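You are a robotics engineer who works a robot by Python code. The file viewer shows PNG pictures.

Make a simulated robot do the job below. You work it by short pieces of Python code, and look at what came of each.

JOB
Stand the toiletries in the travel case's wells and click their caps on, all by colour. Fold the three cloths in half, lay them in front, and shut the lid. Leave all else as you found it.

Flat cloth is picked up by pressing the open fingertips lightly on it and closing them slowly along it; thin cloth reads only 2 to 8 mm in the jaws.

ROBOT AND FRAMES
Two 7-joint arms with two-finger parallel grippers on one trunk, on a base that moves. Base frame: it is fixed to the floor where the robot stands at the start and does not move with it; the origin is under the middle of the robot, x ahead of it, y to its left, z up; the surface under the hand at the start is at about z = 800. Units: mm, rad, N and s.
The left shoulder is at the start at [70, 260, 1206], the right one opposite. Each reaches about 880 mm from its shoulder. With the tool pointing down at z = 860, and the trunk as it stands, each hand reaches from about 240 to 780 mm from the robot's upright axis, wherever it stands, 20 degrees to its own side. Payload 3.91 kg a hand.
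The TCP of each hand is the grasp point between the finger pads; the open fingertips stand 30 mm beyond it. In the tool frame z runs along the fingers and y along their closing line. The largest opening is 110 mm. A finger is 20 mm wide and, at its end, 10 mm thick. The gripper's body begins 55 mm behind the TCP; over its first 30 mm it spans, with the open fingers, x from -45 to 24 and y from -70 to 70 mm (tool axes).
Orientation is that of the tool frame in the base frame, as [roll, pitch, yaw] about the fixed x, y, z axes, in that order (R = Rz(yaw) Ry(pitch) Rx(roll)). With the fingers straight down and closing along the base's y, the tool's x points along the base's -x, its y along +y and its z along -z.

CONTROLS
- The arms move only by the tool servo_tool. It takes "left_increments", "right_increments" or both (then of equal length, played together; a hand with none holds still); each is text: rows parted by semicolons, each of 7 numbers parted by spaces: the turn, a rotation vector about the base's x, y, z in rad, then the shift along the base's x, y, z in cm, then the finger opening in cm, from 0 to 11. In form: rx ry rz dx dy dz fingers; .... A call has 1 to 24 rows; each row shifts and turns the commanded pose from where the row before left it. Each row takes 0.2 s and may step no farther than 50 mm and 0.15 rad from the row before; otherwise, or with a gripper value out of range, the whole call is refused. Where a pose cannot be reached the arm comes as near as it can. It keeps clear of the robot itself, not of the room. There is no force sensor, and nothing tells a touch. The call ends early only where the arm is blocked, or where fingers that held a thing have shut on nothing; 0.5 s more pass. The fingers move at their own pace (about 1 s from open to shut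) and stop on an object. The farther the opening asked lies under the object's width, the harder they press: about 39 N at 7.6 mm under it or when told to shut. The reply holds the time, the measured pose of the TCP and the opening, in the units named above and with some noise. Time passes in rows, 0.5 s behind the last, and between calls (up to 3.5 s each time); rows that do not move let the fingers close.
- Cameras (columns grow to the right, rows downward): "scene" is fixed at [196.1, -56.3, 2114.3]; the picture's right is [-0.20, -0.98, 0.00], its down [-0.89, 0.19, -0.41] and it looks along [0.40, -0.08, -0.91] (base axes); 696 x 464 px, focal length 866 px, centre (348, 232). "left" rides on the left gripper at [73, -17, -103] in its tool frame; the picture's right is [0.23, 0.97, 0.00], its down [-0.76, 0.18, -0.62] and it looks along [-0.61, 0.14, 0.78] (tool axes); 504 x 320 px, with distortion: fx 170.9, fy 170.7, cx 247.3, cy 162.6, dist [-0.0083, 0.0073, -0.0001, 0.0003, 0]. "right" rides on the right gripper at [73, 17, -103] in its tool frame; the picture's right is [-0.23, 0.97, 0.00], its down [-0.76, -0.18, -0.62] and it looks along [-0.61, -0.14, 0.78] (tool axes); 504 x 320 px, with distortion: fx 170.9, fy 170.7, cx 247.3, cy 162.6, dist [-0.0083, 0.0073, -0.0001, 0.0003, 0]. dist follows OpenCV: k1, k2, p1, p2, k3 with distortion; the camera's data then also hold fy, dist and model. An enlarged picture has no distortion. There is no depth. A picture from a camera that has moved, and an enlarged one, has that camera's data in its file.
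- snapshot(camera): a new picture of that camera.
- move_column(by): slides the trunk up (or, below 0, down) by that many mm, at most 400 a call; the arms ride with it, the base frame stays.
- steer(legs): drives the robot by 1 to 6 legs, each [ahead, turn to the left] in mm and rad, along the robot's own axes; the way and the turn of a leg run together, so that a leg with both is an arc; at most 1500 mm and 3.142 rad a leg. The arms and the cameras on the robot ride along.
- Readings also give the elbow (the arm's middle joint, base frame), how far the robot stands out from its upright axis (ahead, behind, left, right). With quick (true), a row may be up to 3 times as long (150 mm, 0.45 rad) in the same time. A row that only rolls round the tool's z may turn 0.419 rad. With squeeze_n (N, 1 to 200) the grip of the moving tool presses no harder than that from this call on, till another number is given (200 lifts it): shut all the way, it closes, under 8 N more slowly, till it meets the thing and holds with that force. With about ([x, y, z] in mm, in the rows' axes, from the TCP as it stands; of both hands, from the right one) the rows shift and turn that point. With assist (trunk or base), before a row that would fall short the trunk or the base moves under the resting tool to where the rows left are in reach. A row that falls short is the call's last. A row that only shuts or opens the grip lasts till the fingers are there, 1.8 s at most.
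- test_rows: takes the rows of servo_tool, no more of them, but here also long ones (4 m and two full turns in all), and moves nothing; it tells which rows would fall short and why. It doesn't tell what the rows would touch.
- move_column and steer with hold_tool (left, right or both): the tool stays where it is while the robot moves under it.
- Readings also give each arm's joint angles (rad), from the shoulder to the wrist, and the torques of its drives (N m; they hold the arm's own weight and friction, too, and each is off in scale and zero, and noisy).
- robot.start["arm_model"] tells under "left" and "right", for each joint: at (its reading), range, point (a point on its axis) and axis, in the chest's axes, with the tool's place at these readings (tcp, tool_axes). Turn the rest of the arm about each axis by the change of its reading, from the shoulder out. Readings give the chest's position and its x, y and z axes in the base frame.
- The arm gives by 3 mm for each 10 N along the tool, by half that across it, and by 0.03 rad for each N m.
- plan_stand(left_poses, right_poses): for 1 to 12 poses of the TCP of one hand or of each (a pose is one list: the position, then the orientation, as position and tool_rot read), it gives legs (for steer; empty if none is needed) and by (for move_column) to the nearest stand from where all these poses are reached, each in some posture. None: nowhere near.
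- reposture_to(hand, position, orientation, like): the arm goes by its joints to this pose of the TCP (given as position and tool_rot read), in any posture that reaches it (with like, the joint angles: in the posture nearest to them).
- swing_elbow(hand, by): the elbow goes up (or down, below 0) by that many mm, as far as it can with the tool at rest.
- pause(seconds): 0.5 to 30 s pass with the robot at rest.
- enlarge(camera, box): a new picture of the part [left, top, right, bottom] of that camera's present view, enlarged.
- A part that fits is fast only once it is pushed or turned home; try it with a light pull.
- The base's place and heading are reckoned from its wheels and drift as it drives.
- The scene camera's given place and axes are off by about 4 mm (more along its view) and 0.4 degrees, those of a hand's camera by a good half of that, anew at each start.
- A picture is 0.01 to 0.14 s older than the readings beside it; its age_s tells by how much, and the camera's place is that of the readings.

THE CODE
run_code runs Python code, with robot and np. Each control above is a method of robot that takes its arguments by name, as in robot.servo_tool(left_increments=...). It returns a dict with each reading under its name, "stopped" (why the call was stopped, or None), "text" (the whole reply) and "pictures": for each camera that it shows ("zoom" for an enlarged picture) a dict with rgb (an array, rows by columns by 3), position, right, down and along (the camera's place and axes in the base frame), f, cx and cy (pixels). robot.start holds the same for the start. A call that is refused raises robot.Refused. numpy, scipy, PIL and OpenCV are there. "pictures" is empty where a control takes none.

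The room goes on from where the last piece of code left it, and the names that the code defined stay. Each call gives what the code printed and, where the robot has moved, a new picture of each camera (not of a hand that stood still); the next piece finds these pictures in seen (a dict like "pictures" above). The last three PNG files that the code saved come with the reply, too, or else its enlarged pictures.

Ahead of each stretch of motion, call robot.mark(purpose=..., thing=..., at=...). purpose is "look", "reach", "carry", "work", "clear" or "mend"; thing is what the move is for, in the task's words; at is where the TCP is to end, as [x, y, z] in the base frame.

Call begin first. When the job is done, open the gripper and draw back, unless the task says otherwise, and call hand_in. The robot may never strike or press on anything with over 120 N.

Request:
begin()

```text
The code runs in /workdir/runs/start0.
t: 0.0
left_position: [552.9, 144.9, 1121.0]
left_tool_rot: [-3.142, 0.0, 3.142]
left_grip_width: 110.1
left_joint angles: [2.155, 0.255, -1.974, 1.541, -1.351, 0.571, 2.806]
left_joint torques: [20.41, 2.19, 6.39, -4.22, 0.0, 0.19, 0.13]
left_elbow: [388.0, 328.0, 1402.0]
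right_position: [509.3, -377.1, 1196.9]
right_tool_rot: [3.142, 0.0, -3.142]
right_grip_width: 110.1
right_joint angles: [-0.571, 2.56, 0.661, 1.648, -1.297, 0.761, 2.363]
right_joint torques: [11.05, 8.81, 4.53, -4.93, 0.07, -0.18, -0.13]
right_elbow: [267.0, -452.0, 1467.0]
trunk travel left (down, up): [-716.0, 224.0]
robot x, y, heading: [1.8, 0.9, -0.002]
stands out: [600.0, 280.0, 400.0, 540.0]
chest position: [0.3, -0.1, 1205.9]
chest axes: [[1.0, 0.0, -0.0002], [0.0, 1.0, 0.0001], [0.0002, -0.0001, 1.0]]
at 0 s; pictures: scene, right, left
```

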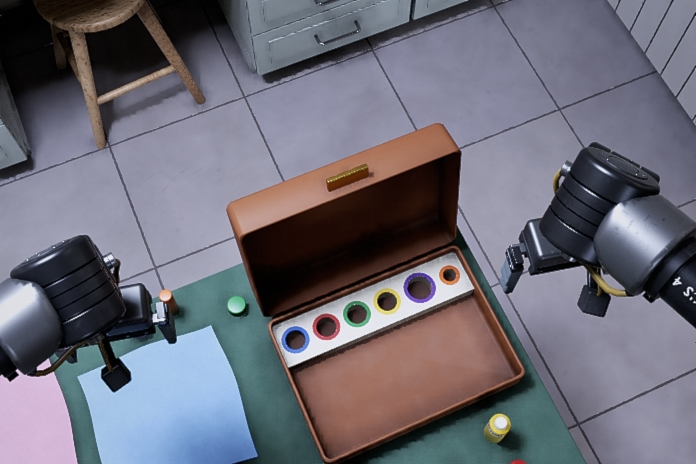

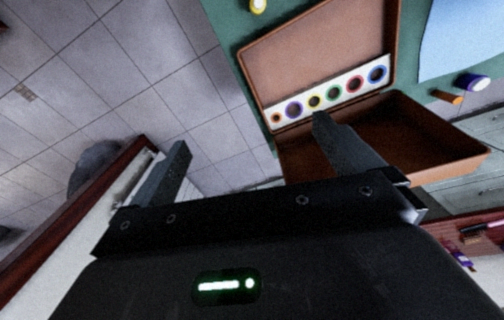

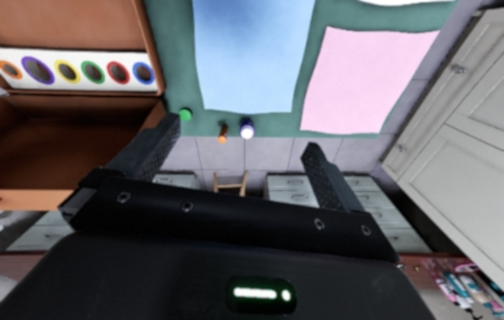

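```python
import numpy as np, json
from PIL import Image
print(robot.start.keys())
print(robot.start['arm_model'])
for k,v in robot.start['pictures'].items():
    print(k,{a:b for a,b in v.items() if a!='rgb'})
r=robot.enlarge(camera='scene',box=[200,100,560,464])
print({a:b for a,b in r['pictures']['zoom'].items() if a!='rgb'}, r['pictures']['zoom']['rgb'].shape)
r=robot.enlarge(camera='scene',box=[0,230,300,464])
print(r['text'])
```

```text
dict_keys(['stopped', 'text', 't', 'left_position', 'left_tool_rot', 'left_grip_width', 'left_joint angles', 'left_joint torques', 'left_elbow', 'right_position', 'right_tool_rot', 'right_grip_width', 'right_joint angles', 'right_joint torques', 'right_elbow', 'trunk travel left (down, up)', 'robot x, y, heading', 'stands out', 'chest position', 'chest axes', 'pictures', 'arm_model'])
{'left': {'at': [2.15601, 0.25395, -1.97309, 1.54165, -1.35106, 0.57002, 2.80684], 'range': [[-1.15192, 2.96706], [-0.40143, 2.56563], [-2.56563, 2.56563], [0.03491, 2.51327], [-1.46608, 1.46608], [-2.00713, 2.00713], [-3.00197, 3.00197]], 'point': [[69.7, 187.9, 0.1], [69.7, 260.2, 0.1], [161.3, 288.8, 60.8], [387.7, 327.7, 196.3], [512.7, 131.4, 170.6], [552.3, 145.2, 105.4], [552.3, 145.2, 50.4]], 'axis': [[0.0, -1.0, 0.0001], [-0.5526, 0.0001, 0.8335], [-0.8067, -0.2513, -0.5348], [0.4265, 0.3789, -0.8213], [-0.7944, -0.2772, -0.5404], [-0.3291, 0.9443, -0.0006], [-0.001, 0.0003, 1.0]], 'slides': [False, False, False, False, False, False, False], 'tcp': [552.5, 145.1, -84.6], 'tool_axes': [[-1.0, -0.0006, -0.001], [-0.0006, 1.0, -0.0003], [0.001, -0.0003, -1.0]]}, 'right': {'at': [-0.5716, 2.55987, 0.66148, 1.64759, -1.29643, 0.76114, 2.36387], 'range': [[-1.15192, 2.96706], [-0.40143, 2.56563], [-2.56563, 2.56563], [0.03491, 2.51327], [-1.46608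, 1.46608], [-2.00713, 2.00713], [-3.00197, 3.00197]], 'point': [[69.7, -187.7, 0.1], [69.7, -260.1, 0.1], [121.0, -322.4, 79.9], [267.0, -452.0, 261.7], [470.7, -339.2, 237.5], [508.8, -376.8, 181.4], [508.8, -376.8, 126.4]], 'axis': [[0.0, -1.0, 0.0001], [-0.8412, 0.0, 0.5408], [0.4518, -0.5494, 0.7029], [-0.2824, 0.6593, 0.6968], [0.5154, -0.5084, 0.6899], [0.7023, 0.7119, -0.0001], [0.0001, -0.0002, -1.0]], 'slides': [False, False, False, False, False, False, False], 'tcp': [508.8, -376.8, -8.6], 'tool_axes': [[-1.0, 0.0008, -0.0001], [0.0008, 1.0, -0.0002], [0.0001, -0.0002, -1.0]]}}
scene {'position': array([ 196.1,  -56.3, 2114.3]), 'right': array([-0.2031, -0.9792,  0.    ]), 'down': array([-0.8922,  0.1851, -0.4121]), 'along': array([ 0.4035, -0.0837, -0.9111]), 'f': 865.8, 'cx': 348.0, 'cy': 232.0, 'age_s': 0.039}
right {'position': array([ 436.7, -360.1, 1298.9]), 'right': array([ 2.270e-01,  9.739e-01, -2.000e-04]), 'down': array([ 0.7621, -0.1776,  0.6226]), 'along': array([ 0.6064, -0.1415, -0.7825]), 'f': 170.9, 'cx': 247.3, 'cy': 162.6, 'fy': 170.7, 'dist': array([-0.0083,  0.0073, -0.0001,  0.0003,  0.    ]), 'model': 'radial', 'age_s': 0.019}
left {'position': array([ 480.2,  127.9, 1224.2]), 'right': array([-2.288e-01,  9.735e-01, -1.000e-04]), 'down': array([0.7611, 0.1789, 0.6234]), 'along': array([ 0.6069,  0.1426, -0.7819]), 'f': 170.9, 'cx': 247.3, 'cy': 162.6, 'fy': 170.7, 'dist': array([-0.0083,  0.0073, -0.0001,  0.0003,  0.    ]), 'model': 'radial', 'age_s': 0.033}
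{'position': array([ 196.1,  -56.3, 2114.3]), 'right': array([-0.2031, -0.9792,  0.    ]), 'down': array([-0.8922,  0.1851, -0.4121]), 'along': array([ 0.4035, -0.0837, -0.9111]), 'f': 1103.7, 'cx': 307.2, 'cy': 168.3, 'age_s': 0.039} (464, 696, 3)
1.98 times; it has an f, cx and cy of its own
at 0 s; pictures: 002_zoom.png, 003_zoom.png
```

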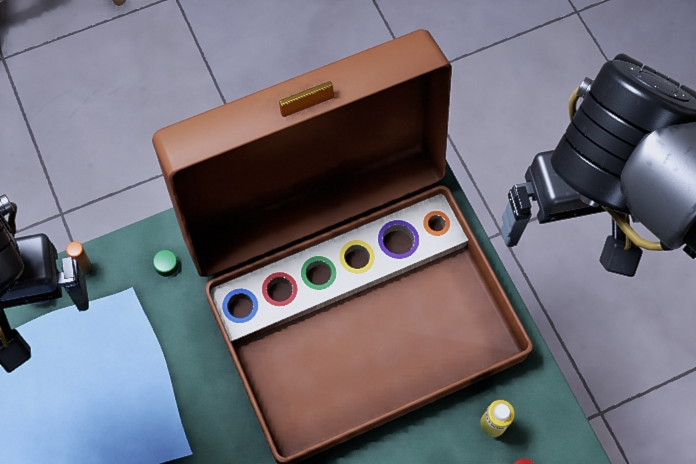

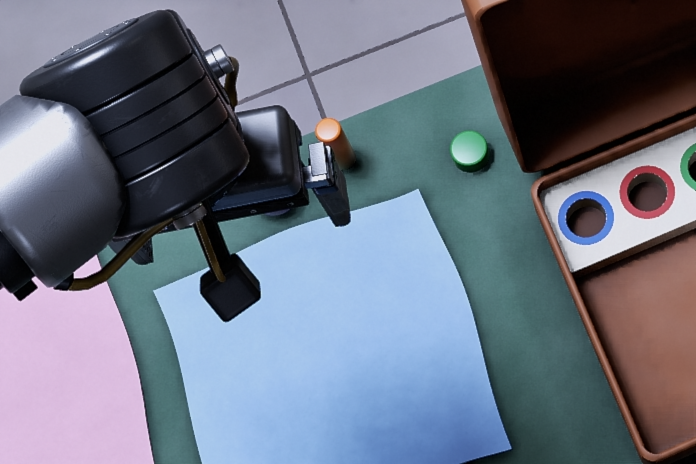

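```python
r=robot.enlarge(camera='left',box=[0,0,252,160])
r=robot.enlarge(camera='left',box=[200,0,504,190])
r=robot.enlarge(camera='right',box=[200,0,504,190])
```

```text
at 0 s; pictures: 004_zoom.png, 005_zoom.png, 006_zoom.png
```

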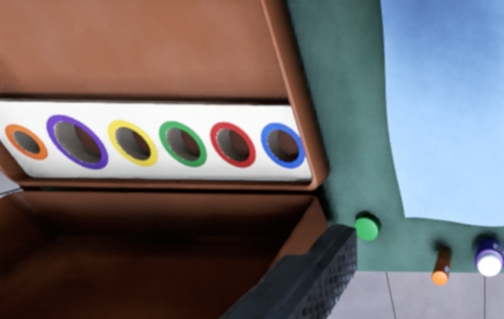

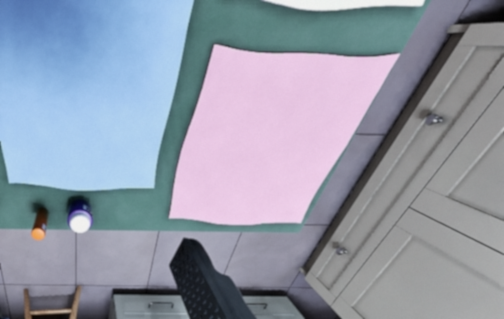

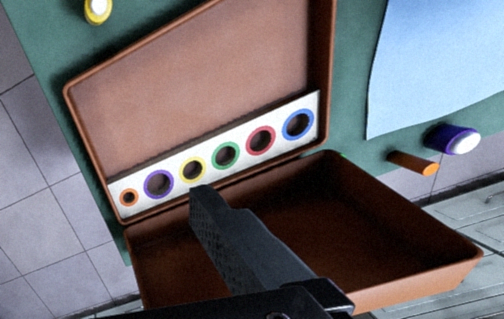

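```python
import cv2, numpy as np
from scipy.spatial.transform import Rotation as Rot
from PIL import Image, ImageDraw
np.set_printoptions(precision=1,suppress=True,linewidth=160)
def ray(p,u,v):
    fy=p.get('fy',p['f'])
    x=(u-p['cx'])/p['f']; y=(v-p['cy'])/fy
    if 'dist' in p:
        K=np.array([[p['f'],0,p['cx']],[0,fy,p['cy']],[0,0,1.]])
        x,y=cv2.undistortPoints(np.array([[[u,v]]],float),K,np.array(p['dist'],float))[0,0]
    d=np.array(p['along'])+x*np.array(p['right'])+y*np.array(p['down'])
    return np.array(p['position'],float),d/np.linalg.norm(d)
def atz(p,u,v,z):
    o,d=ray(p,u,v); return o+d*(z-o[2])/d[2]
def proj(p,P):
    P=np.asarray(P,float); q=P-np.array(p['position'])
    Z=q@np.array(p['along']); x=q@np.array(p['right'])/Z; y=q@np.array(p['down'])/Z
    if 'dist' in p:
        k1,k2,p1,p2,k3=p['dist']; r2=x*x+y*y; s=1+k1*r2+k2*r2*r2+k3*r2**3
        x,y=x*s+2*p1*x*y+p2*(r2+2*x*x), y*s+p1*(r2+2*y*y)+2*p2*x*y
    u=p['cx']+p['f']*x; v=p['cy']+p.get('fy',p['f'])*y
    u=np.where(Z>1,u,-1e4); v=np.where(Z>1,v,-1e4)
    return np.stack([u,v],-1)
def tri(obs):
    A=np.zeros((3,3));b=np.zeros(3); rs=[]
    for p,u,v in obs:
        o,d=ray(p,u,v); M=np.eye(3)-np.outer(d,d); A+=M;b+=M@o; rs.append((M,o))
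    P=np.linalg.solve(A,b)
    return P,np.array([np.linalg.norm(M@(P-o)) for M,o in rs])
def topview(p,z,xr,yr,s=1.0,grid=50):
    xs=np.arange(xr[1],xr[0],-1/s); ys=np.arange(yr[1],yr[0],-1/s)
    X,Y=np.meshgrid(xs,ys,indexing='ij')
    uv=proj(p,np.stack([X,Y,np.full_like(X,z)],-1)).astype(np.float32)
    im=cv2.remap(np.ascontiguousarray(p['rgb']),uv[...,0],uv[...,1],cv2.INTER_CUBIC)
    if grid:
        ov=im.copy()
        for x in range(int(np.ceil(xr[0]/grid))*grid,int(xr[1]),grid):
            r=int(round((xr[1]-x)*s)); cv2.line(ov,(0,r),(im.shape[1],r),(255,255,255),1)
        for y in range(int(np.ceil(yr[0]/grid))*grid,int(yr[1]),grid):
            c=int(round((yr[1]-y)*s)); cv2.line(ov,(c,0),(c,im.shape[0]),(255,255,255),1)
        im=cv2.addWeighted(im,0.75,ov,0.25,0)
        for x in range(int(np.ceil(xr[0]/grid))*grid,int(xr[1]),grid):
            r=int(round((xr[1]-x)*s)); cv2.putText(im,str(x),(2,r-2),0,0.38,(255,255,0),1)
        for y in range(int(np.ceil(yr[0]/grid))*grid,int(yr[1]),grid):
            c=int(round((yr[1]-y)*s)); cv2.putText(im,str(y),(c+2,12),0,0.38,(255,255,0),1)
    return im
def save(im,n): Image.fromarray(im).save(n)
S0=robot.start['pictures']
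for k in ['scene','left','right']:
    save(topview(S0[k],800,(150,900),(-600,800),0.9),f'top_{k}.png')
```

```text
at 0 s; pictures: top_scene.png, top_left.png, top_right.png
```

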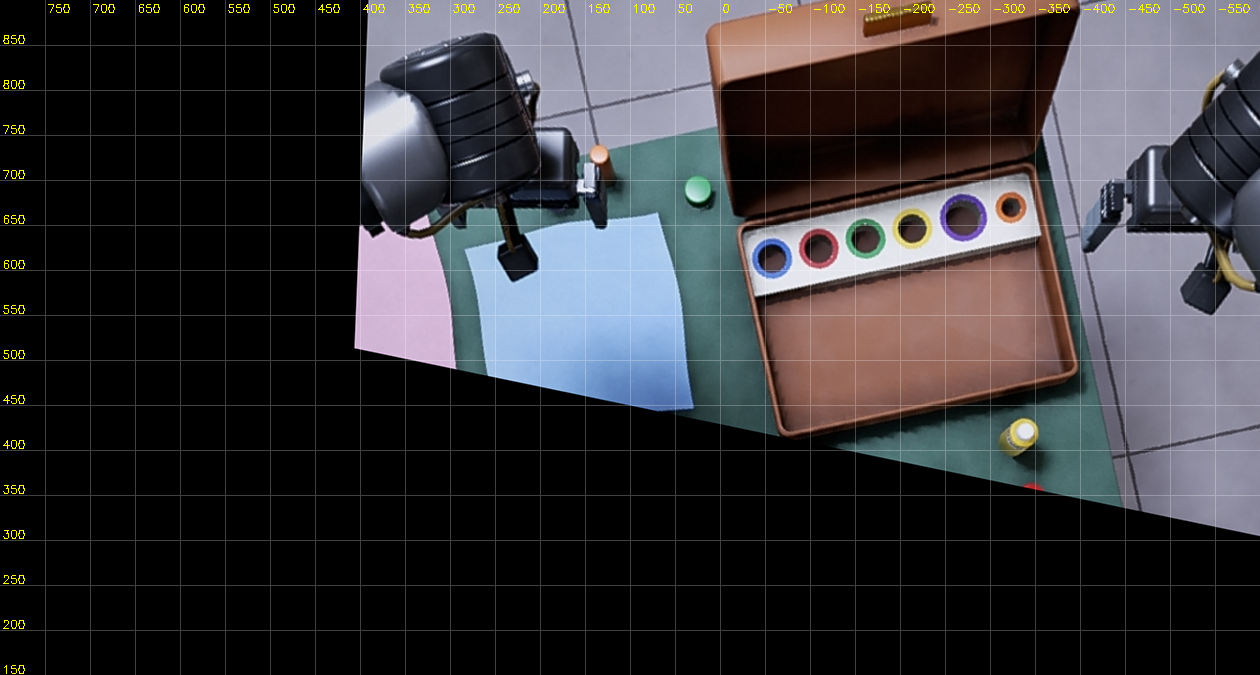

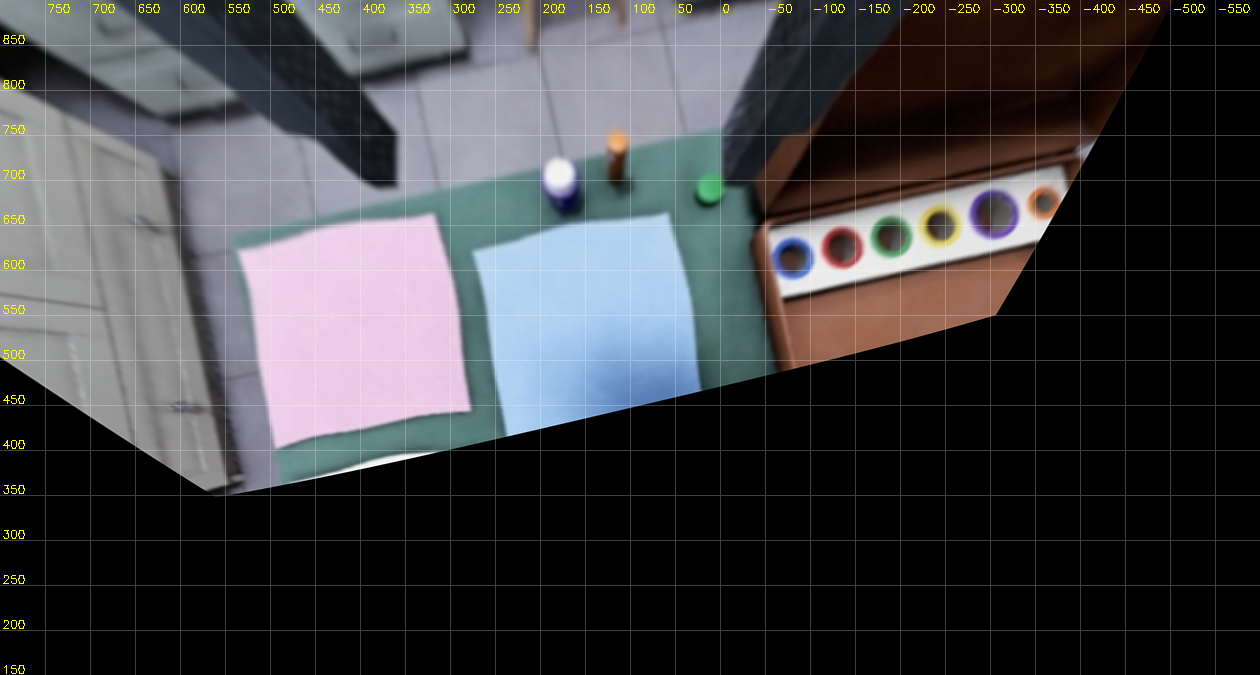

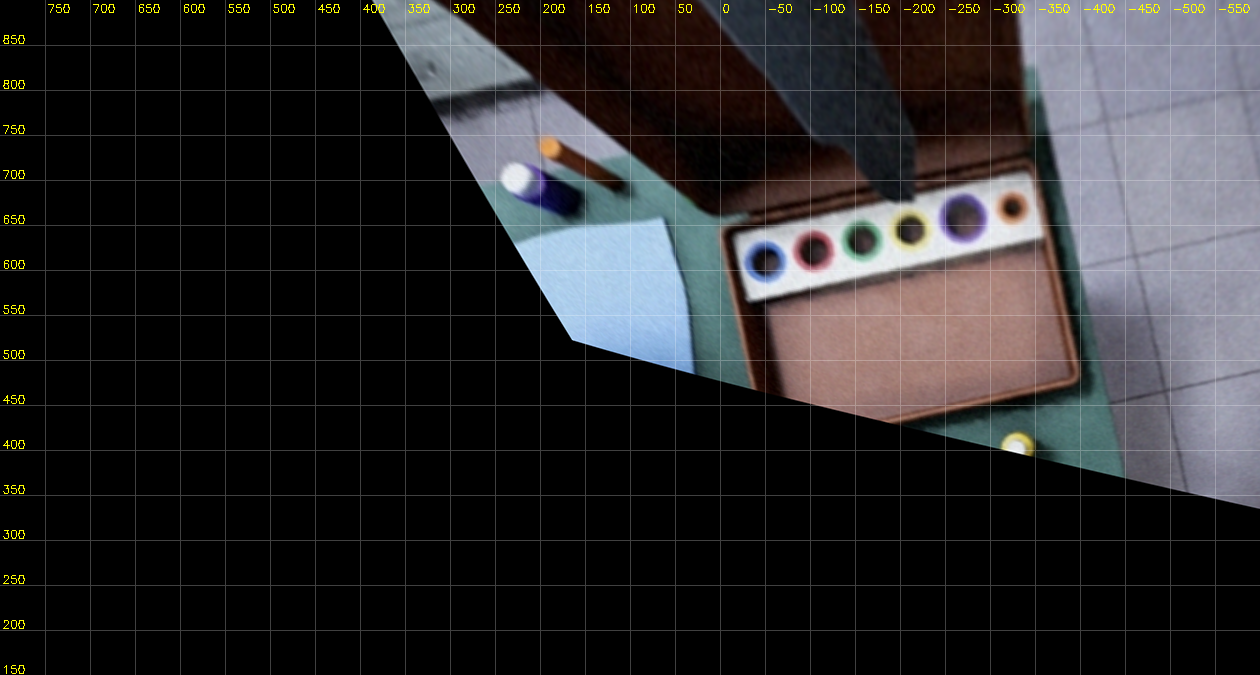

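```python
D0=np.diag([-1.,1,-1])
def RD(yaw=0,tilt=0,roll=0):
    return Rot.from_euler('z',yaw,degrees=True)*Rot.from_euler('y',tilt,degrees=True)*Rot.from_euler('x',roll,degrees=True)*Rot.from_matrix(D0)
last=robot.start
CMD={h:dict(p=np.array(last[h+'_position'],float),R=Rot.from_euler('xyz',last[h+'_tool_rot']),g=110.) for h in ['left','right']}
def meas(h,r=None):
    r=r or last
    return np.array(r[h+'_position'],float),Rot.from_euler('xyz',r[h+'_tool_rot']),r[h+'_grip_width']
def path(h,wps,step=40.,astep=0.13,ease=True,start=None):
    """wps: list of (p,R,g); None keeps. returns list of absolute (p,R,g) per row"""
    c=start or CMD[h]; P=[np.array(c['p'],float)];Rs=[c['R']];G=[c['g']]
    for w in wps:
        P.append(P[-1] if w[0] is None else np.array(w[0],float)); Rs.append(Rs[-1] if w[1] is None else w[1]); G.append(G[-1] if w[2] is None else w[2])
    L=[max(np.linalg.norm(P[i+1]-P[i])/step,(Rs[i+1]*Rs[i].inv()).magnitude()/astep,1e-3) for i in range(len(P)-1)]
    out=[]
    for i,l in enumerate(L):
        n=int(np.ceil(l-1e-6)); n=max(n,1)
        ts=list(np.arange(1,n+1)/n)
        if ease and n>=2 and i==len(L)-1: ts=ts[:-1]+[1-0.3/n,1.]
        if ease and n>=2 and i==0: ts=[0.35/n]+ts
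        rv=(Rs[i+1]*Rs[i].inv()).as_rotvec()
        for t in ts: out.append((P[i]+(P[i+1]-P[i])*t,Rot.from_rotvec(rv*t)*Rs[i],G[i+1]))
    return out
def rows(h,pts,c=None):
    c=c or CMD[h]; p=c['p'];R=c['R']; s=[]
    for q,Q,g in pts:
        rv=(Q*R.inv()).as_rotvec(); d=(q-p)/10
        s.append(' '.join(f'{x:.5f}' for x in rv)+' '+' '.join(f'{x:.4f}' for x in d)+f' {g/10:.3f}'); p=q;R=Q
    return '; '.join(s)
def status(r=None,hs=('left','right')):
    r=r or last
    for h in hs:
        p,R,g=meas(h,r)
        print(h,'p',p,'err',p-CMD[h]['p'],'roterr(deg)',np.degrees((R*CMD[h]['R'].inv()).as_rotvec()),'g',g,'q',np.round(r[h+'_joint angles'],2).tolist())
def play(left=None,right=None,quiet=False,**kw):
    global last
    seq={k:list(v) for k,v in dict(left=left,right=right).items() if v}
    n=max(len(v) for v in seq.values())
    for k in seq: seq[k]+= [seq[k][-1]]*(n-len(seq[k]))
    for i in range(0,n,24):
        a={h+'_increments':rows(h,v[i:i+24]) for h,v in seq.items()}
        r=robot.servo_tool(**a,**kw); last=r
        for h,v in seq.items():
            q=v[min(i+24,n)-1]; CMD[h]=dict(p=np.array(q[0]),R=q[1],g=q[2])
        if r['stopped']:
            print('STOPPED',r['stopped']); print(r['text'])
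            for h in seq:
                p,R,g=meas(h); CMD[h]['p']=p;CMD[h]['R']=R
            raise RuntimeError('stopped')
    if not quiet: status(r,seq.keys())
    return r
def test(left=None,right=None):
    seq={k:list(v) for k,v in dict(left=left,right=right).items() if v}
    n=max(len(v) for v in seq.values())
    for k in seq: seq[k]+= [seq[k][-1]]*(n-len(seq[k]))
    r=robot.test_rows(**{h+'_increments':rows(h,v) for h,v in seq.items()})
    print(r['text']); return r
L=path('left',[([410,200,1100],RD(-8,30),110)])
Rr=path('right',[([430,-260,1100],RD(8,30),110)])
r=test(L,Rr); print(r.keys())
```

```text
right hand would fall short: row 3, 4, 5, 6 (row 3: joint 2, 5 at its end (1 is at the shoulder); short by 11.0 mm and 0.035 rad; another posture of the arm reaches the last pose; with assist the robot looks for a place from which the rows are in reach)
dict_keys(['stopped', 'text', 'right hand would fall short', 'pictures'])
at 0 s; pictures: scene
```

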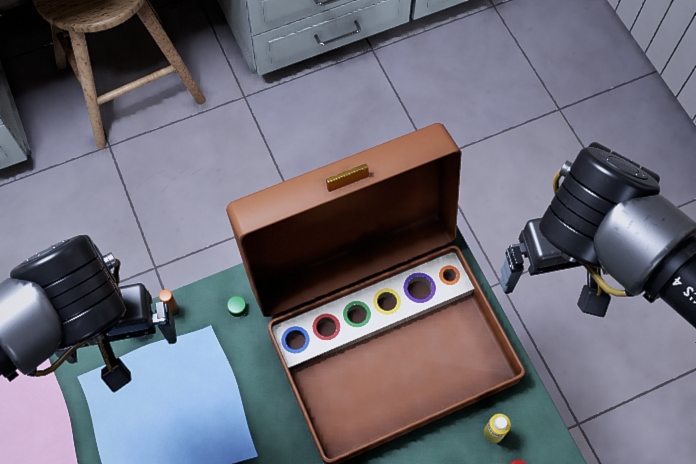

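```python
from scipy.optimize import least_squares
AM=robot.start['arm_model']
def rotm(a,t):
    K=np.array([[0,-a[2],a[1]],[a[2],0,-a[0]],[-a[1],a[0],0]]); return np.eye(3)+np.sin(t)*K+(1-np.cos(t))*K@K
MOD={}
for h in AM:
    m=AM[h]; ax=np.array(m['axis']); ax/=np.linalg.norm(ax,axis=1)[:,None]
    MOD[h]=dict(at=np.array(m['at']),rng=np.array(m['range']),pt=np.array(m['point']),ax=ax,tcp=np.array(m['tcp']),R=Rot.from_matrix(np.array(m['tool_axes']).T).as_matrix())
def chest(): return np.array(last['chest position'],float), np.array(last['chest axes'],float).T
def fk(h,q,ch=None,full=False):
    m=MOD[h]; c,C=ch or chest(); R=C.copy(); t=c.copy(); pts=[];axs=[]
    for i in range(7):
        pts.append(R@m['pt'][i]+t); axs.append(R@m['ax'][i])
        Q=rotm(m['ax'][i],q[i]-m['at'][i]); t=t+R@(m['pt'][i]-Q@m['pt'][i]); R=R@Q
    p=R@m['tcp']+t; Rt=R@m['R']
    return (p,Rt,np.array(pts),np.array(axs)) if full else (p,Rt)
def ik(h,p,R,q0,ch=None,marg=0.0,it=60):
    m=MOD[h]; lo=m['rng'][:,0]+marg; hi=m['rng'][:,1]-marg; Rm=R.as_matrix()
    def f(q):
        a,B=fk(h,q,ch); return np.r_[(a-p)/100,Rot.from_matrix(B@Rm.T).as_rotvec()*2,(q-q0)*0.003]
    def J(q):
        a,B,pts,axs=fk(h,q,ch,True); return np.vstack([np.cross(axs,a-pts).T/100,axs.T*2,np.eye(7)*0.003])
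    s=least_squares(f,np.clip(q0,lo+1e-4,hi-1e-4),J,bounds=(lo,hi),max_nfev=it)
    return s.x,np.linalg.norm(s.fun[:6])*100
def margin(h,q):
    r=MOD[h]['rng']; return np.minimum(q-r[:,0],r[:,1]-q)
def sols(h,p,R,n=30,ch=None,marg=0.1,seed=0):
    rg=np.random.default_rng(seed); r=MOD[h]['rng']; out=[]
    for i in range(n):
        q,e=ik(h,np.array(p,float),R,rg.uniform(r[:,0],r[:,1]),ch,marg)
        if e<1: out.append(q)
    return out
for h in ['left','right']:
    print(fk(h,np.array(last[h+'_joint angles']),full=True)[2])
    p,R,pts,axs=fk(h,np.zeros(7),full=True); print('zero',p,R,pts,axs,sep='\n')
for h,p in [('right',[405,-325,880]),('left',[550,150,850])]:
    for q in sorted(sols(h,p,RD(10)),key=lambda q:q[0]):
        print(h,np.round(q,2).tolist(),fk(h,q,full=True)[2][3],round(margin(h,q).min(),2))
```

```text
[[  70.   187.8 1206. ]
 [  70.   260.1 1206. ]
 [ 161.6  288.8 1266.6]
 [ 388.2  328.  1401.8]
 [ 513.5  131.9 1375.9]
 [ 553.   145.8 1310.7]
 [ 552.9  145.8 1255.7]]
zero
[ 70.1 260.  328. ]
[[-1. -0.  0.]
 [-0.  1.  0.]
 [-0.  0. -1.]]
[[  70.   187.8 1206. ]
 [  70.   260.1 1206. ]
 [  70.   260.2 1092.5]
 [ 101.1  260.2  827.6]
 [  70.1  260.2  595.5]
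 [  70.   260.1  518. ]
 [  70.1  260.1  463. ]]
[[ 0. -1.  0.]
 [ 1.  0.  0.]
 [-0. -0.  1.]
 [-0. -1. -0.]
 [ 1.  0. -0.]
 [ 0. -1. -0.]
 [-0. -0.  1.]]
[[  70.  -187.8 1206. ]
 [  70.  -260.2 1206. ]
 [ 121.3 -322.5 1285.8]
 [ 267.2 -452.1 1467.6]
 [ 470.9 -339.3 1443.4]
 [ 509.  -376.9 1387.3]
 [ 509.  -377.  1332.3]]
zero
[  70.1 -260.3  327.9]
[[-1. -0. -0.]
 [-0.  1. -0.]
 [ 0. -0. -1.]]
[[  70.  -187.8 1206. ]
 [  70.  -260.2 1206. ]
 [  70.  -260.3 1092.5]
 [ 101.1 -260.3  827.5]
 [  70.1 -260.3  595.5]
 [  70.1 -260.3  517.9]
 [  70.1 -260.3  462.9]]
[[ 0. -1.  0.]
 [-1. -0. -0.]
 [-0. -0. -1.]
 [-0. -1.  0.]
 [-1.  0.  0.]
 [-0. -1.  0.]
 [-0. -0. -1.]]
right [1.57, 0.9, -1.82, 2.2, -1.37, -0.15, 2.67] [ 327.7 -539.  1197.9] 0.1
right [1.57, 0.9, -1.82, 2.2, -1.37, -0.15, 2.67] [ 327.7 -539.  1197.9] 0.1
right [1.57, 0.9, -1.82, 2.2, -1.37, -0.15, 2.67] [ 327.7 -539.  1197.9] 0.1
right [1.57, 0.9, -1.83, 2.2, -1.36, -0.15, 2.67] [ 327.8 -538.9 1198.6] 0.1
right [1.95, -0.3, 2.45, 2.21, 0.75, -0.1, 2.84] [ 420.4 -166.9 1318.7] 0.1
right [1.95, -0.3, 2.45, 2.21, 0.75, -0.1, 2.84] [ 420.4 -166.9 1318.7] 0.1
right [1.95, -0.3, 2.45, 2.21, 0.75, -0.1, 2.84] [ 420.4 -166.9 1318.7] 0.1
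right [1.96, -0.29, 2.47, 2.21, 0.73, -0.1, 2.84] [ 420.3 -170.9 1322.3] 0.1
right [1.96, -0.29, 2.47, 2.21, 0.73, -0.1, 2.84] [ 420.3 -170.9 1322.3] 0.1
right [1.96, 0.73, -2.47, 2.21, -0.9, -0.11, 2.7] [ 352.1 -498.4 1294.6] 0.1
right [1.96, 0.73, -2.47, 2.21, -0.9, -0.11, 2.7] [ 352.1 -498.4 1294.6] 0.1
left [1.48, 0.32, -1.74, 1.47, -1.37, -0.07, 2.9] [ 437.2  348.5 1166.5] 0.1
left [1.48, 0.32, -1.74, 1.47, -1.37, -0.07, 2.9] [ 437.2  348.5 1166.5] 0.1
left [1.48, 0.32, -1.74, 1.47, -1.37, -0.07, 2.9] [ 437.2  348.5 1166.5] 0.1
left [1.48, 0.32, -1.74, 1.47, -1.37, -0.07, 2.9] [ 437.2  348.5 1166.5] 0.1
left [1.48, 0.31, -1.75, 1.47, -1.36, -0.06, 2.9] [ 437.5  348.2 1168.7] 0.1
at 0 s; pictures: none, as the robot has not moved
```

```python
tgt=[430,110,1110]
Rl=Rot.from_rotvec(np.radians(28)*np.array([-0.229,0.9735,0]))*RD(0,0)
L=path('left',[(tgt,Rl,110)])
r=robot.test_rows(left_increments=rows('left',L)); print(r['text'])
if 'short' not in r['text']:
    robot.mark(purpose='look',thing='the toiletries, caps and cloths on the near half of the table',at=tgt)
    r=play(left=L)
    print(r['text'])
    A1=r['pictures']
    save(topview(A1['left'],800,(0,750),(-600,800),0.9),'top_left.png')
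```

```text
every row is in reach
left p [ 430.3  110.4 1109.9] err [ 0.3  0.4 -0.1] roterr(deg) [-0.2  0.  -0. ] g 110.1 q [2.06, 0.31, -1.84, 1.74, -1.33, 0.93, 3.01]
t: 1.8
left_position: [430.3, 110.4, 1109.9]
left_tool_rot: [-3.016, -0.475, 3.11]
left_grip_width: 110.1
left_joint angles: [2.065, 0.309, -1.838, 1.735, -1.332, 0.932, 3.009]
left_joint torques: [19.29, 2.38, 7.14, -3.09, -0.02, 0.42, 0.2]
left_elbow: [399.0, 347.0, 1373.0]
right_position: [509.9, -376.8, 1196.7]
right_tool_rot: [3.142, 0.0, -3.142]
right_grip_width: 110.1
right_joint angles: [-0.571, 2.56, 0.661, 1.644, -1.297, 0.763, 2.361]
right_joint torques: [11.73, 9.13, 4.32, -5.34, 0.04, -0.17, -0.19]
right_elbow: [267.0, -452.0, 1467.0]
left joints allow a turn about the tool's z of: [6.283, 0.0]
trunk travel left (down, up): [-716.0, 224.0]
robot x, y, heading: [1.8, 0.9, -0.002]
stands out: [570.0, 280.0, 410.0, 540.0]
chest position: [0.5, 0.2, 1205.2]
chest axes: [[1.0, 0.0, -0.0004], [0.0, 1.0, -0.0002], [0.0004, 0.0002, 1.0]]
Traceback (most recent call last):
  File "code6", line 11, in <module>
    save(topview(A1['left'],800,(0,750),(-600,800),0.9),'top_left.png')
                 ~~^^^^^^^^
KeyError: 'left'
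at 2 s; pictures: scene, left
```

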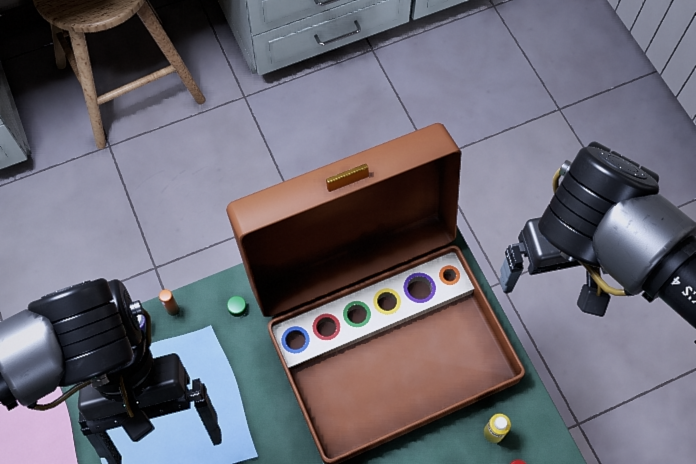

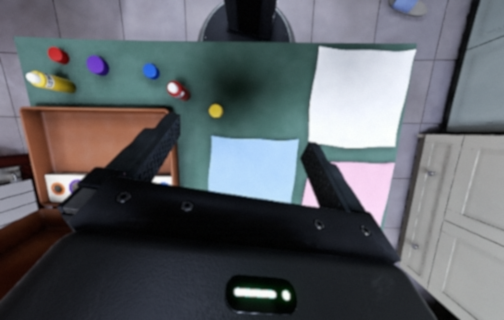

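```python
A1=seen
save(topview(A1['left'],800,(0,750),(-600,800),0.9),'top_left.png')
def zoom(cam,box,name=None):
    z=robot.enlarge(camera=cam,box=[int(round(b)) for b in box])['pictures']['zoom']
    if name: save(z['rgb'],name)
    return z
Z1=zoom('left',[10,30,136,110],'z1.png')
Z2=zoom('left',[120,45,246,125],'z2.png')
```

```text
at 2 s; pictures: top_left.png, z1.png, z2.png
```

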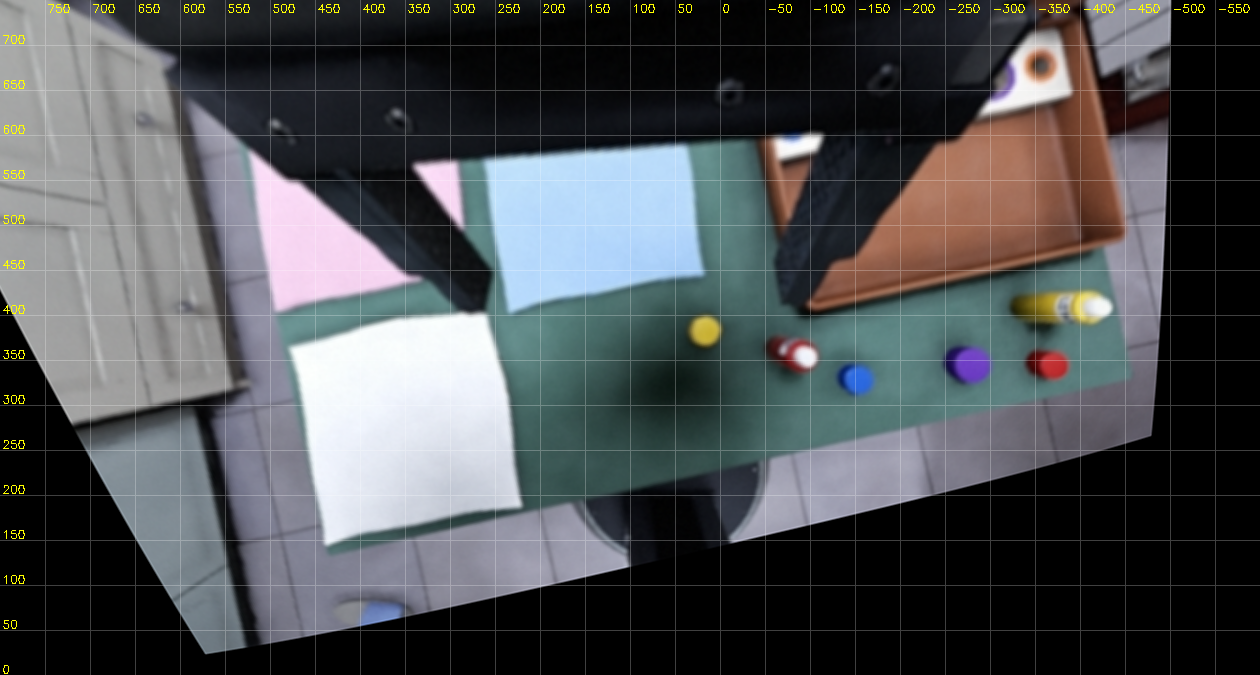

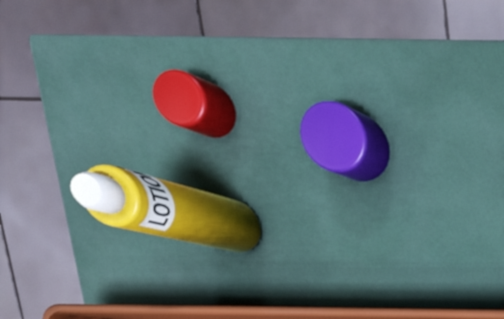

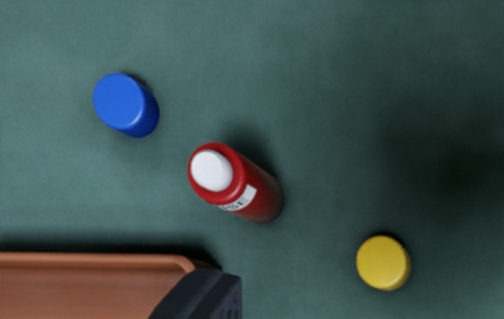

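```python
Z3=zoom('scene',[140,268,256,345],'z3.png')
Z4=zoom('scene',[266,285,382,362],'z4.png')
Z5=zoom('scene',[366,245,482,322],'z5.png')
```

```text
at 2 s; pictures: z3.png, z4.png, z5.png
```

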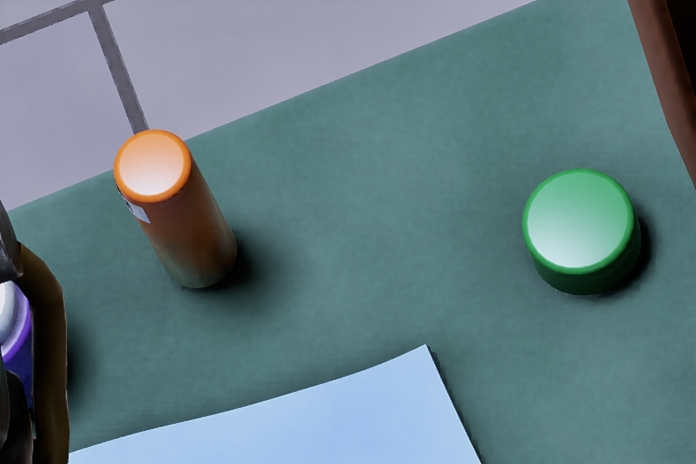

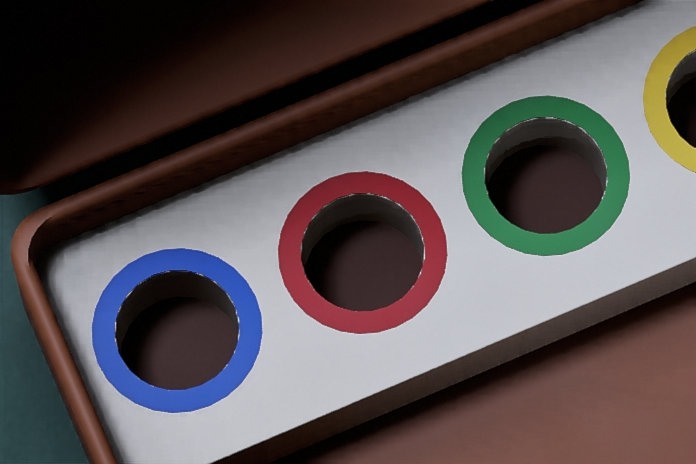

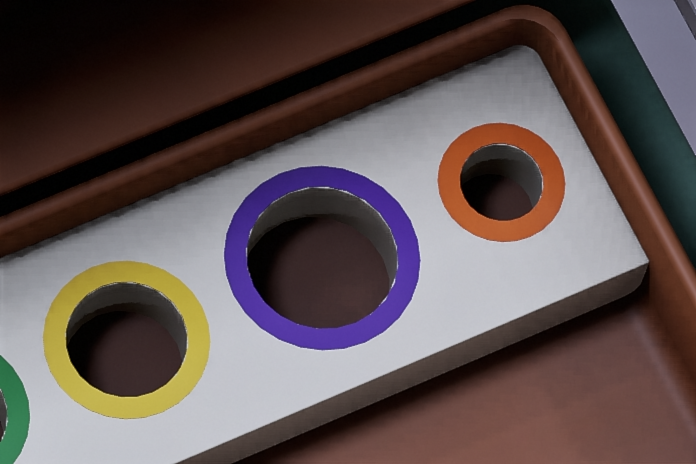

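```python
Z6=zoom('left',[125,55,209,108],'z6.png')
Z7=zoom('scene',[440,387,556,464],'z7.png')
Z8=zoom('right',[420,35,504,108],'z8.png')
```

```text
at 2 s; pictures: z6.png, z7.png, z8.png
```

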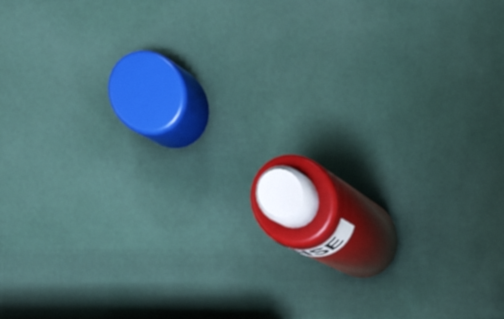

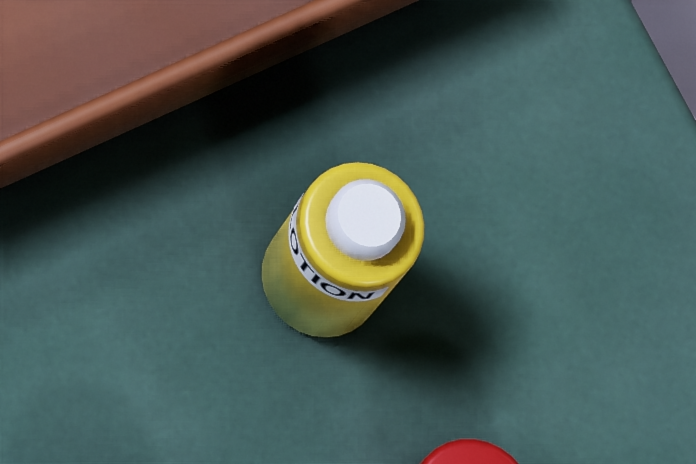

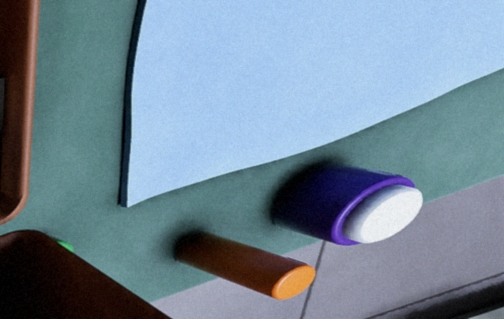

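```python
_=zoom('right',[380,160,504,320],'z1.png')
_=zoom('right',[0,0,252,320],'z2.png')
_=zoom('left',[300,0,504,320],'z3.png')
```

```text
at 2 s; pictures: z1.png, z2.png, z3.png
```

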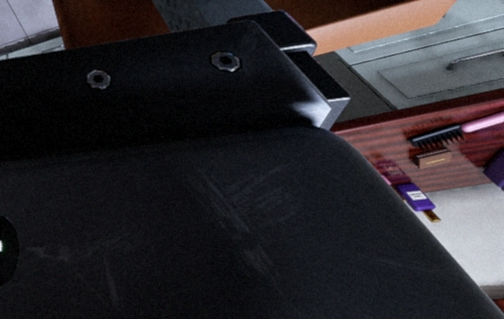

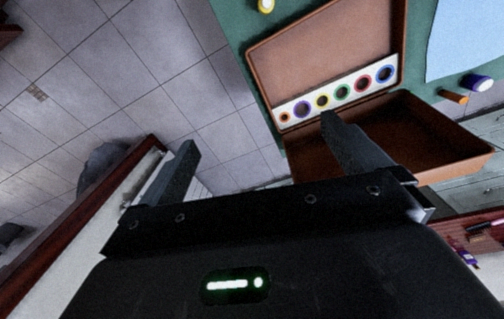

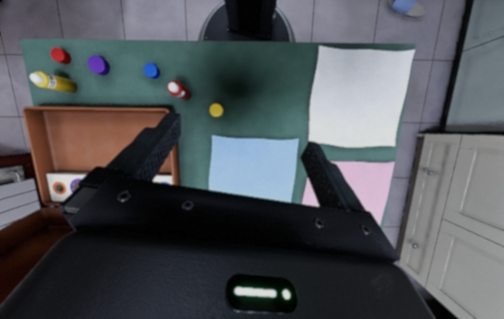

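```python
np.set_printoptions(precision=2,suppress=True,linewidth=170)
for i in range(4):
    r=robot.snapshot(camera='left'); p=r['pictures']['left']; print(p['position'],p['along']*1000,p['right']*1000)
print(r.keys())
print({k:v for k,v in Z6.items() if k!='rgb'})
# rough triangulations
print('yellow top',tri([(Z7,367,213),(Z1,88,188)]))
print('yellow shoulder',tri([(Z7,362,224),(Z1,113,196)]))
print('orange top',tri([(Z3,153,165),(Z8,293,281)]))
print('blue cloth corner',tri([(Z3,427,345),(Z8,127,206)]))
for n,(p,u,v) in dict(green=(Z3,580,220),).items(): print(n,atz(p,u,v,825))
ZR=zoom('right',[262,62,392,128],'z1.png')
ZL=zoom('left',[20,100,146,210],'z2.png')
ZS=zoom('scene',[215,110,480,330],'z3.png')
```

```text
[ 413.3  106.9 1236.3] [ 177.    37.4 -983.5] [-228.9  973.5   -4.2]
[ 413.3  106.9 1236.3] [ 177.    37.4 -983.5] [-228.9  973.5   -4.2]
[ 413.3  106.9 1236.3] [ 177.    37.4 -983.5] [-228.9  973.5   -4.2]
[ 413.3  106.9 1236.3] [ 177.    37.4 -983.5] [-228.9  973.5   -4.2]
dict_keys(['stopped', 'text', 'taken', 'pictures'])
{'position': array([ 413.3,  106.9, 1236.3]), 'right': array([-0.23,  0.97, -0.  ]), 'down': array([0.96, 0.23, 0.18]), 'along': array([ 0.18,  0.04, -0.98]), 'f': 1022.0, 'cx': 733.5, 'cy': 645.8, 'age_s': 0.02}
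yellow top (array([ 408.16, -322.5 ,  882.45]), array([1., 1.]))
yellow shoulder (array([ 408.39, -323.12,  871.49]), array([1.64, 1.64]))
orange top (array([702.72, 125.57, 859.12]), array([1.44, 1.44]))
blue cloth corner (array([663.1 ,  69.41, 795.5 ]), array([1.39, 1.39]))
green [680.    22.39 825.  ]
at 2 s; pictures: z1.png, z2.png, z3.png
```

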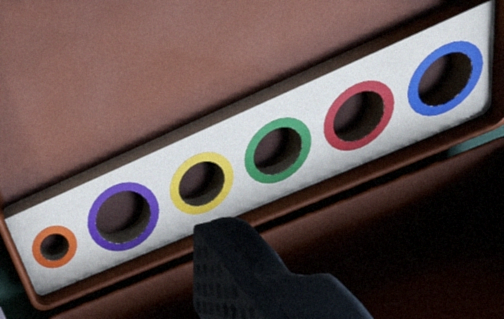

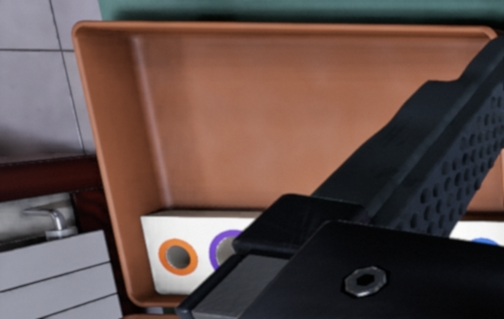

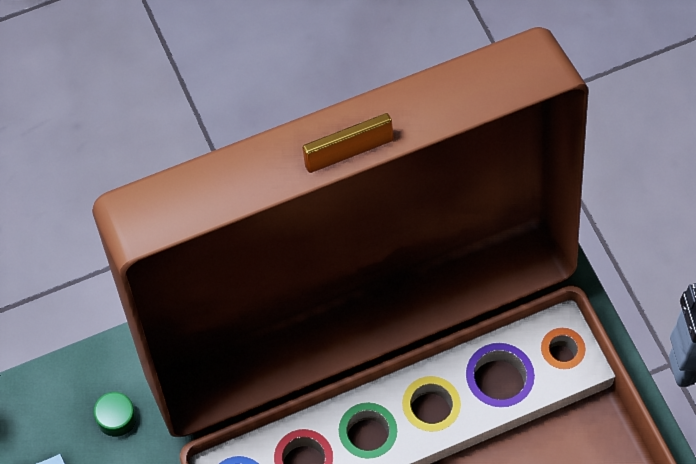

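```python
from scipy.ndimage import map_coordinates, gaussian_filter
def rays(p,uv):
    uv=np.asarray(uv,float).reshape(-1,2); fy=p.get('fy',p['f'])
    if 'dist' in p:
        K=np.array([[p['f'],0,p['cx']],[0,fy,p['cy']],[0,0,1.]])
        xy=cv2.undistortPoints(uv.reshape(-1,1,2),K,np.array(p['dist'],float))[:,0]
    else: xy=np.c_[(uv[:,0]-p['cx'])/p['f'],(uv[:,1]-p['cy'])/fy]
    return np.array(p['along'])+xy[:,:1]*np.array(p['right'])+xy[:,1:]*np.array(p['down'])
def back(p,uv,z):
    d=rays(p,uv); o=np.array(p['position']); return o+d*((z-o[2])/d[:,2])[:,None]
def fitc(xy,c0,r0,fixr=False,sc=0.2):
    f=lambda a: np.linalg.norm(xy-a[:2],axis=1)-(r0 if fixr else a[2])
    s=least_squares(f,np.r_[c0[:2],r0],loss='cauchy',f_scale=sc); return s.x,f(s.x)
def circ(p,c,r,feat,ws=(4,2,1),angs=None,n=90,sig=0.8,thr=0.5):
    """edge of a level circle; feat(rgb)->scalar that rises outward across the edge"""
    F=gaussian_filter(feat(p['rgb'].astype(float)),sig); c=np.array(c,float)
    th=np.linspace(0,2*np.pi,n,endpoint=False) if angs is None else np.radians(np.linspace(angs[0],angs[1],n))
    e=np.c_[np.cos(th),np.sin(th),0*th]; H,W=F.shape
    for w in ws:
        t=np.linspace(-w,w,81); P=c+e[:,None,:]*(r+t)[None,:,None]; uv=proj(p,P)
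        ok=((uv[...,0]>1)&(uv[...,0]<W-2)&(uv[...,1]>1)&(uv[...,1]<H-2)).all(1)
        v=map_coordinates(F,[uv[...,1],uv[...,0]],order=3,mode='nearest'); g=np.gradient(v,axis=1); k=g.argmax(1); gm=g.max(1)
        ok&=(k>0)&(k<80)&(gm>0.3*np.median(gm[ok]))
        pts=uv[np.arange(n),k][ok]; xy=back(p,pts,c[2])[:,:2]
        a,res=fitc(xy,c,r); c[:2]=a[:2]; r=a[2]
    good=np.abs(res)<thr
    return c,r,pts[good],res[good].std()
fmin=lambda I:I.min(2)
W0={'blue':(ZS,0,0)}
wz=828
init={'blue':(Z4,177,330,22),'red':(Z4,362,252,22),'green':(Z4,545,175,22),'yellow':(Z5,126,339,21),'purple':(Z5,322,258,26),'orange':(Z5,501,182,17)}
initR={'orange':(54,246),'purple':(124,216),'yellow':(202,182),'green':(278,149),'red':(359,115),'blue':(445,78)}
for k,(p,u,v,r) in init.items(): print(k,tri([(p,u,v),(ZR,*initR[k])]))
print(tri([(Z5,501,182),(ZL,178,257)]),tri([(ZR,54,246),(ZL,178,257)]))
```

```text
blue (array([605.9 , -57.95, 814.96]), array([1.5, 1.5]))
red (array([ 617.63, -109.14,  813.41]), array([1.31, 1.31]))
green (array([ 629.37, -160.57,  811.19]), array([1.34, 1.34]))
yellow (array([ 641.5 , -212.3 ,  809.09]), array([0.97, 0.97]))
purple (array([ 654.68, -269.27,  806.91]), array([0.35, 0.35]))
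orange (array([ 669.5 , -323.54,  799.32]), array([0.27, 0.27]))
(array([ 655.77, -315.84,  836.72]), array([0.01, 0.01])) (array([ 659.18, -325.34,  827.06]), array([2.11, 2.11]))
at 2 s; pictures: none, as the robot has not moved
```

```python
CORR={c:np.zeros(6) for c in ['scene','left','right']}
def corr(p,cam,x=None,ex=None):
    x=CORR[cam] if x is None else x
    if ex is not None: x=x+ex
    A=np.array([p['right'],p['down'],p['along']],float).T; U,_,Vt=np.linalg.svd(A); A=U@Vt
    B=A@Rot.from_rotvec(np.radians(x[3:])).as_matrix()
    q=dict(p); q['position']=np.array(p['position'])+A@x[:3]; q['right'],q['down'],q['along']=B.T; return q
def zoomat(cam,P,half,name=None,base=None):
    """enlarge round world point P, half = half width in mm"""
    b=base or robot.snapshot(camera=cam)['pictures'][cam]; H,W=b['rgb'].shape[:2]; bc=corr(b,cam)
    P=np.array(P,float); o=np.array([[1,0,0],[-1,0,0],[0,1,0],[0,-1,0]])*half
    uv=proj(bc,P+o); c=(uv.max(0)+uv.min(0))/2; w=max(np.ptp(uv[:,0]),np.ptp(uv[:,1])*W/H,W/6); w=min(w,W); h=w*H/W
    l=np.clip(c[0]-w/2,0,W-w); t=np.clip(c[1]-h/2,0,H-h)
    z=zoom(cam,[l,t,l+w,t+h],name); z['cam']=cam; return z
OBS=[]   # (cam, poseid, pic, circle, pts)
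CIR={}
def addobs(cam,pid,p,name,c,r,feat,ws=(4,2,1),angs=None,draw=None,**kw):
    c,r,pts,sd=circ(corr(p,cam),c,r,feat,ws,angs,**kw)
    OBS.append((cam,pid,{k:v for k,v in p.items() if k!='rgb'},name,pts)); CIR.setdefault(name,np.r_[c,r])
    print(cam,pid,name,c,round(r,2),len(pts),round(sd,3))
    if draw is not None:
        for u,v in pts: cv2.circle(draw,(int(round(u)),int(round(v))),1,(0,255,255),-1)
    return c,r
WR={'blue':21,'red':21,'green':21,'yellow':21,'purple':25,'orange':17}
ims={id(Z4):Z4['rgb'].copy(),id(Z5):Z5['rgb'].copy()}
for k,(p,u,v,r) in init.items():
    addobs('scene','S',p,'w_'+k,atz(p,u,v,828),WR[k],fmin,draw=ims[id(p)])
ZRa=zoom('right',[262,75,346,128]); ZRb=zoom('right',[312,62,396,115])
ia=ZRa['rgb'].copy(); ib=ZRb['rgb'].copy()
for k,(u,v) in initR.items():
    p,im=(ZRa,ia) if k in('orange','purple','yellow') else (ZRb,ib)
    addobs('right','R0',p,'w_'+k,atz(ZR,u,v,828),WR[k],fmin,draw=im)
il=S0['left']['rgb'].copy()
ZLa=zoom('left',[30,160,114,213]); ic=ZLa['rgb'].copy()
addobs('left','L1',ZLa,'w_orange',atz(ZL,178,257,828),17,fmin,draw=ic)
save(np.vstack([np.hstack([ia,ib]),np.hstack([ic,cv2.resize(ims[id(Z5)],(504,320))])]),'z1.png')
# arm postures
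def seqcheck(h,q,poses):
    for n,p,R in poses:
        q,e=ik(h,np.array(p,float),R,q,marg=0.12); print(n,np.round(q,2).tolist(),'err',round(e,1),'elbow',fk(h,q,full=True)[2][3].round())
    return q
q=np.array([1.9,0.8,-2.0,2.0,-1.3,0.2,2.5])
seqcheck('right',q,[('above yellow',[415,-320,1020],RD(15)),('yellow',[408,-325,875],RD(15)),('ywell',[636,-212,900],RD(12)),('red',[360,-65,875],RD(35)),('rwell',[615,-110,900],RD(12)),
 ('orange',[688,113,862],RD(33,-38)),('owell',[645,-325,875],RD(12,-38)),('purple',[668,163,848],RD(35,-38)),('pwell',[635,-275,855],RD(12,-38)),('pcap',[343,-263,830],RD(25)),('rcap',[345,-352,830],RD(15)),('ycap',[383,15,830],RD(40))])
print(atz(S0['scene'],620,15,0),atz(S0['scene'],690,118,0))
```

```text
scene S w_blue [603.47 -57.93 828.  ] 21.92 90 0.048
scene S w_red [ 614.34 -108.72  828.  ] 21.9 90 0.051
scene S w_green [ 625.19 -159.49  828.  ] 21.91 90 0.048
scene S w_yellow [ 636.03 -210.26  828.  ] 21.92 90 0.053
scene S w_purple [ 647.96 -265.89  828.  ] 25.86 90 0.054
scene S w_orange [ 659.  -317.6  828. ] 16.92 90 0.043
right R0 w_orange [ 657.31 -325.78  828.  ] 16.84 90 0.054
right R0 w_purple [ 646.02 -274.14  828.  ] 25.78 90 0.06
right R0 w_yellow [ 633.8  -218.67  828.  ] 21.88 90 0.072
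right R0 w_green [ 622.71 -167.91  828.  ] 21.85 90 0.059
right R0 w_red [ 611.66 -117.23  828.  ] 21.84 90 0.057
right R0 w_blue [600.59 -66.57 828.  ] 21.89 90 0.066
left L1 w_orange [ 661.02 -325.02  828.  ] 16.94 90 0.079
Traceback (most recent call last):
  File "code13", line 37, in <module>
    save(np.vstack([np.hstack([ia,ib]),np.hstack([ic,cv2.resize(ims[id(Z5)],(504,320))])]),'z1.png')
                                       ~~~~~~~~~^^^^^^^^^^^^^^^^^^^^^^^^^^^^^^^^^^^^^^^^
ValueError: all the input array dimensions except for the concatenation axis must match exactly, but along dimension 0, the array at index 0 has size 319 and the array at index 1 has size 320
at 2 s; pictures: 030_zoom.png, 031_zoom.png, 032_zoom.png
```

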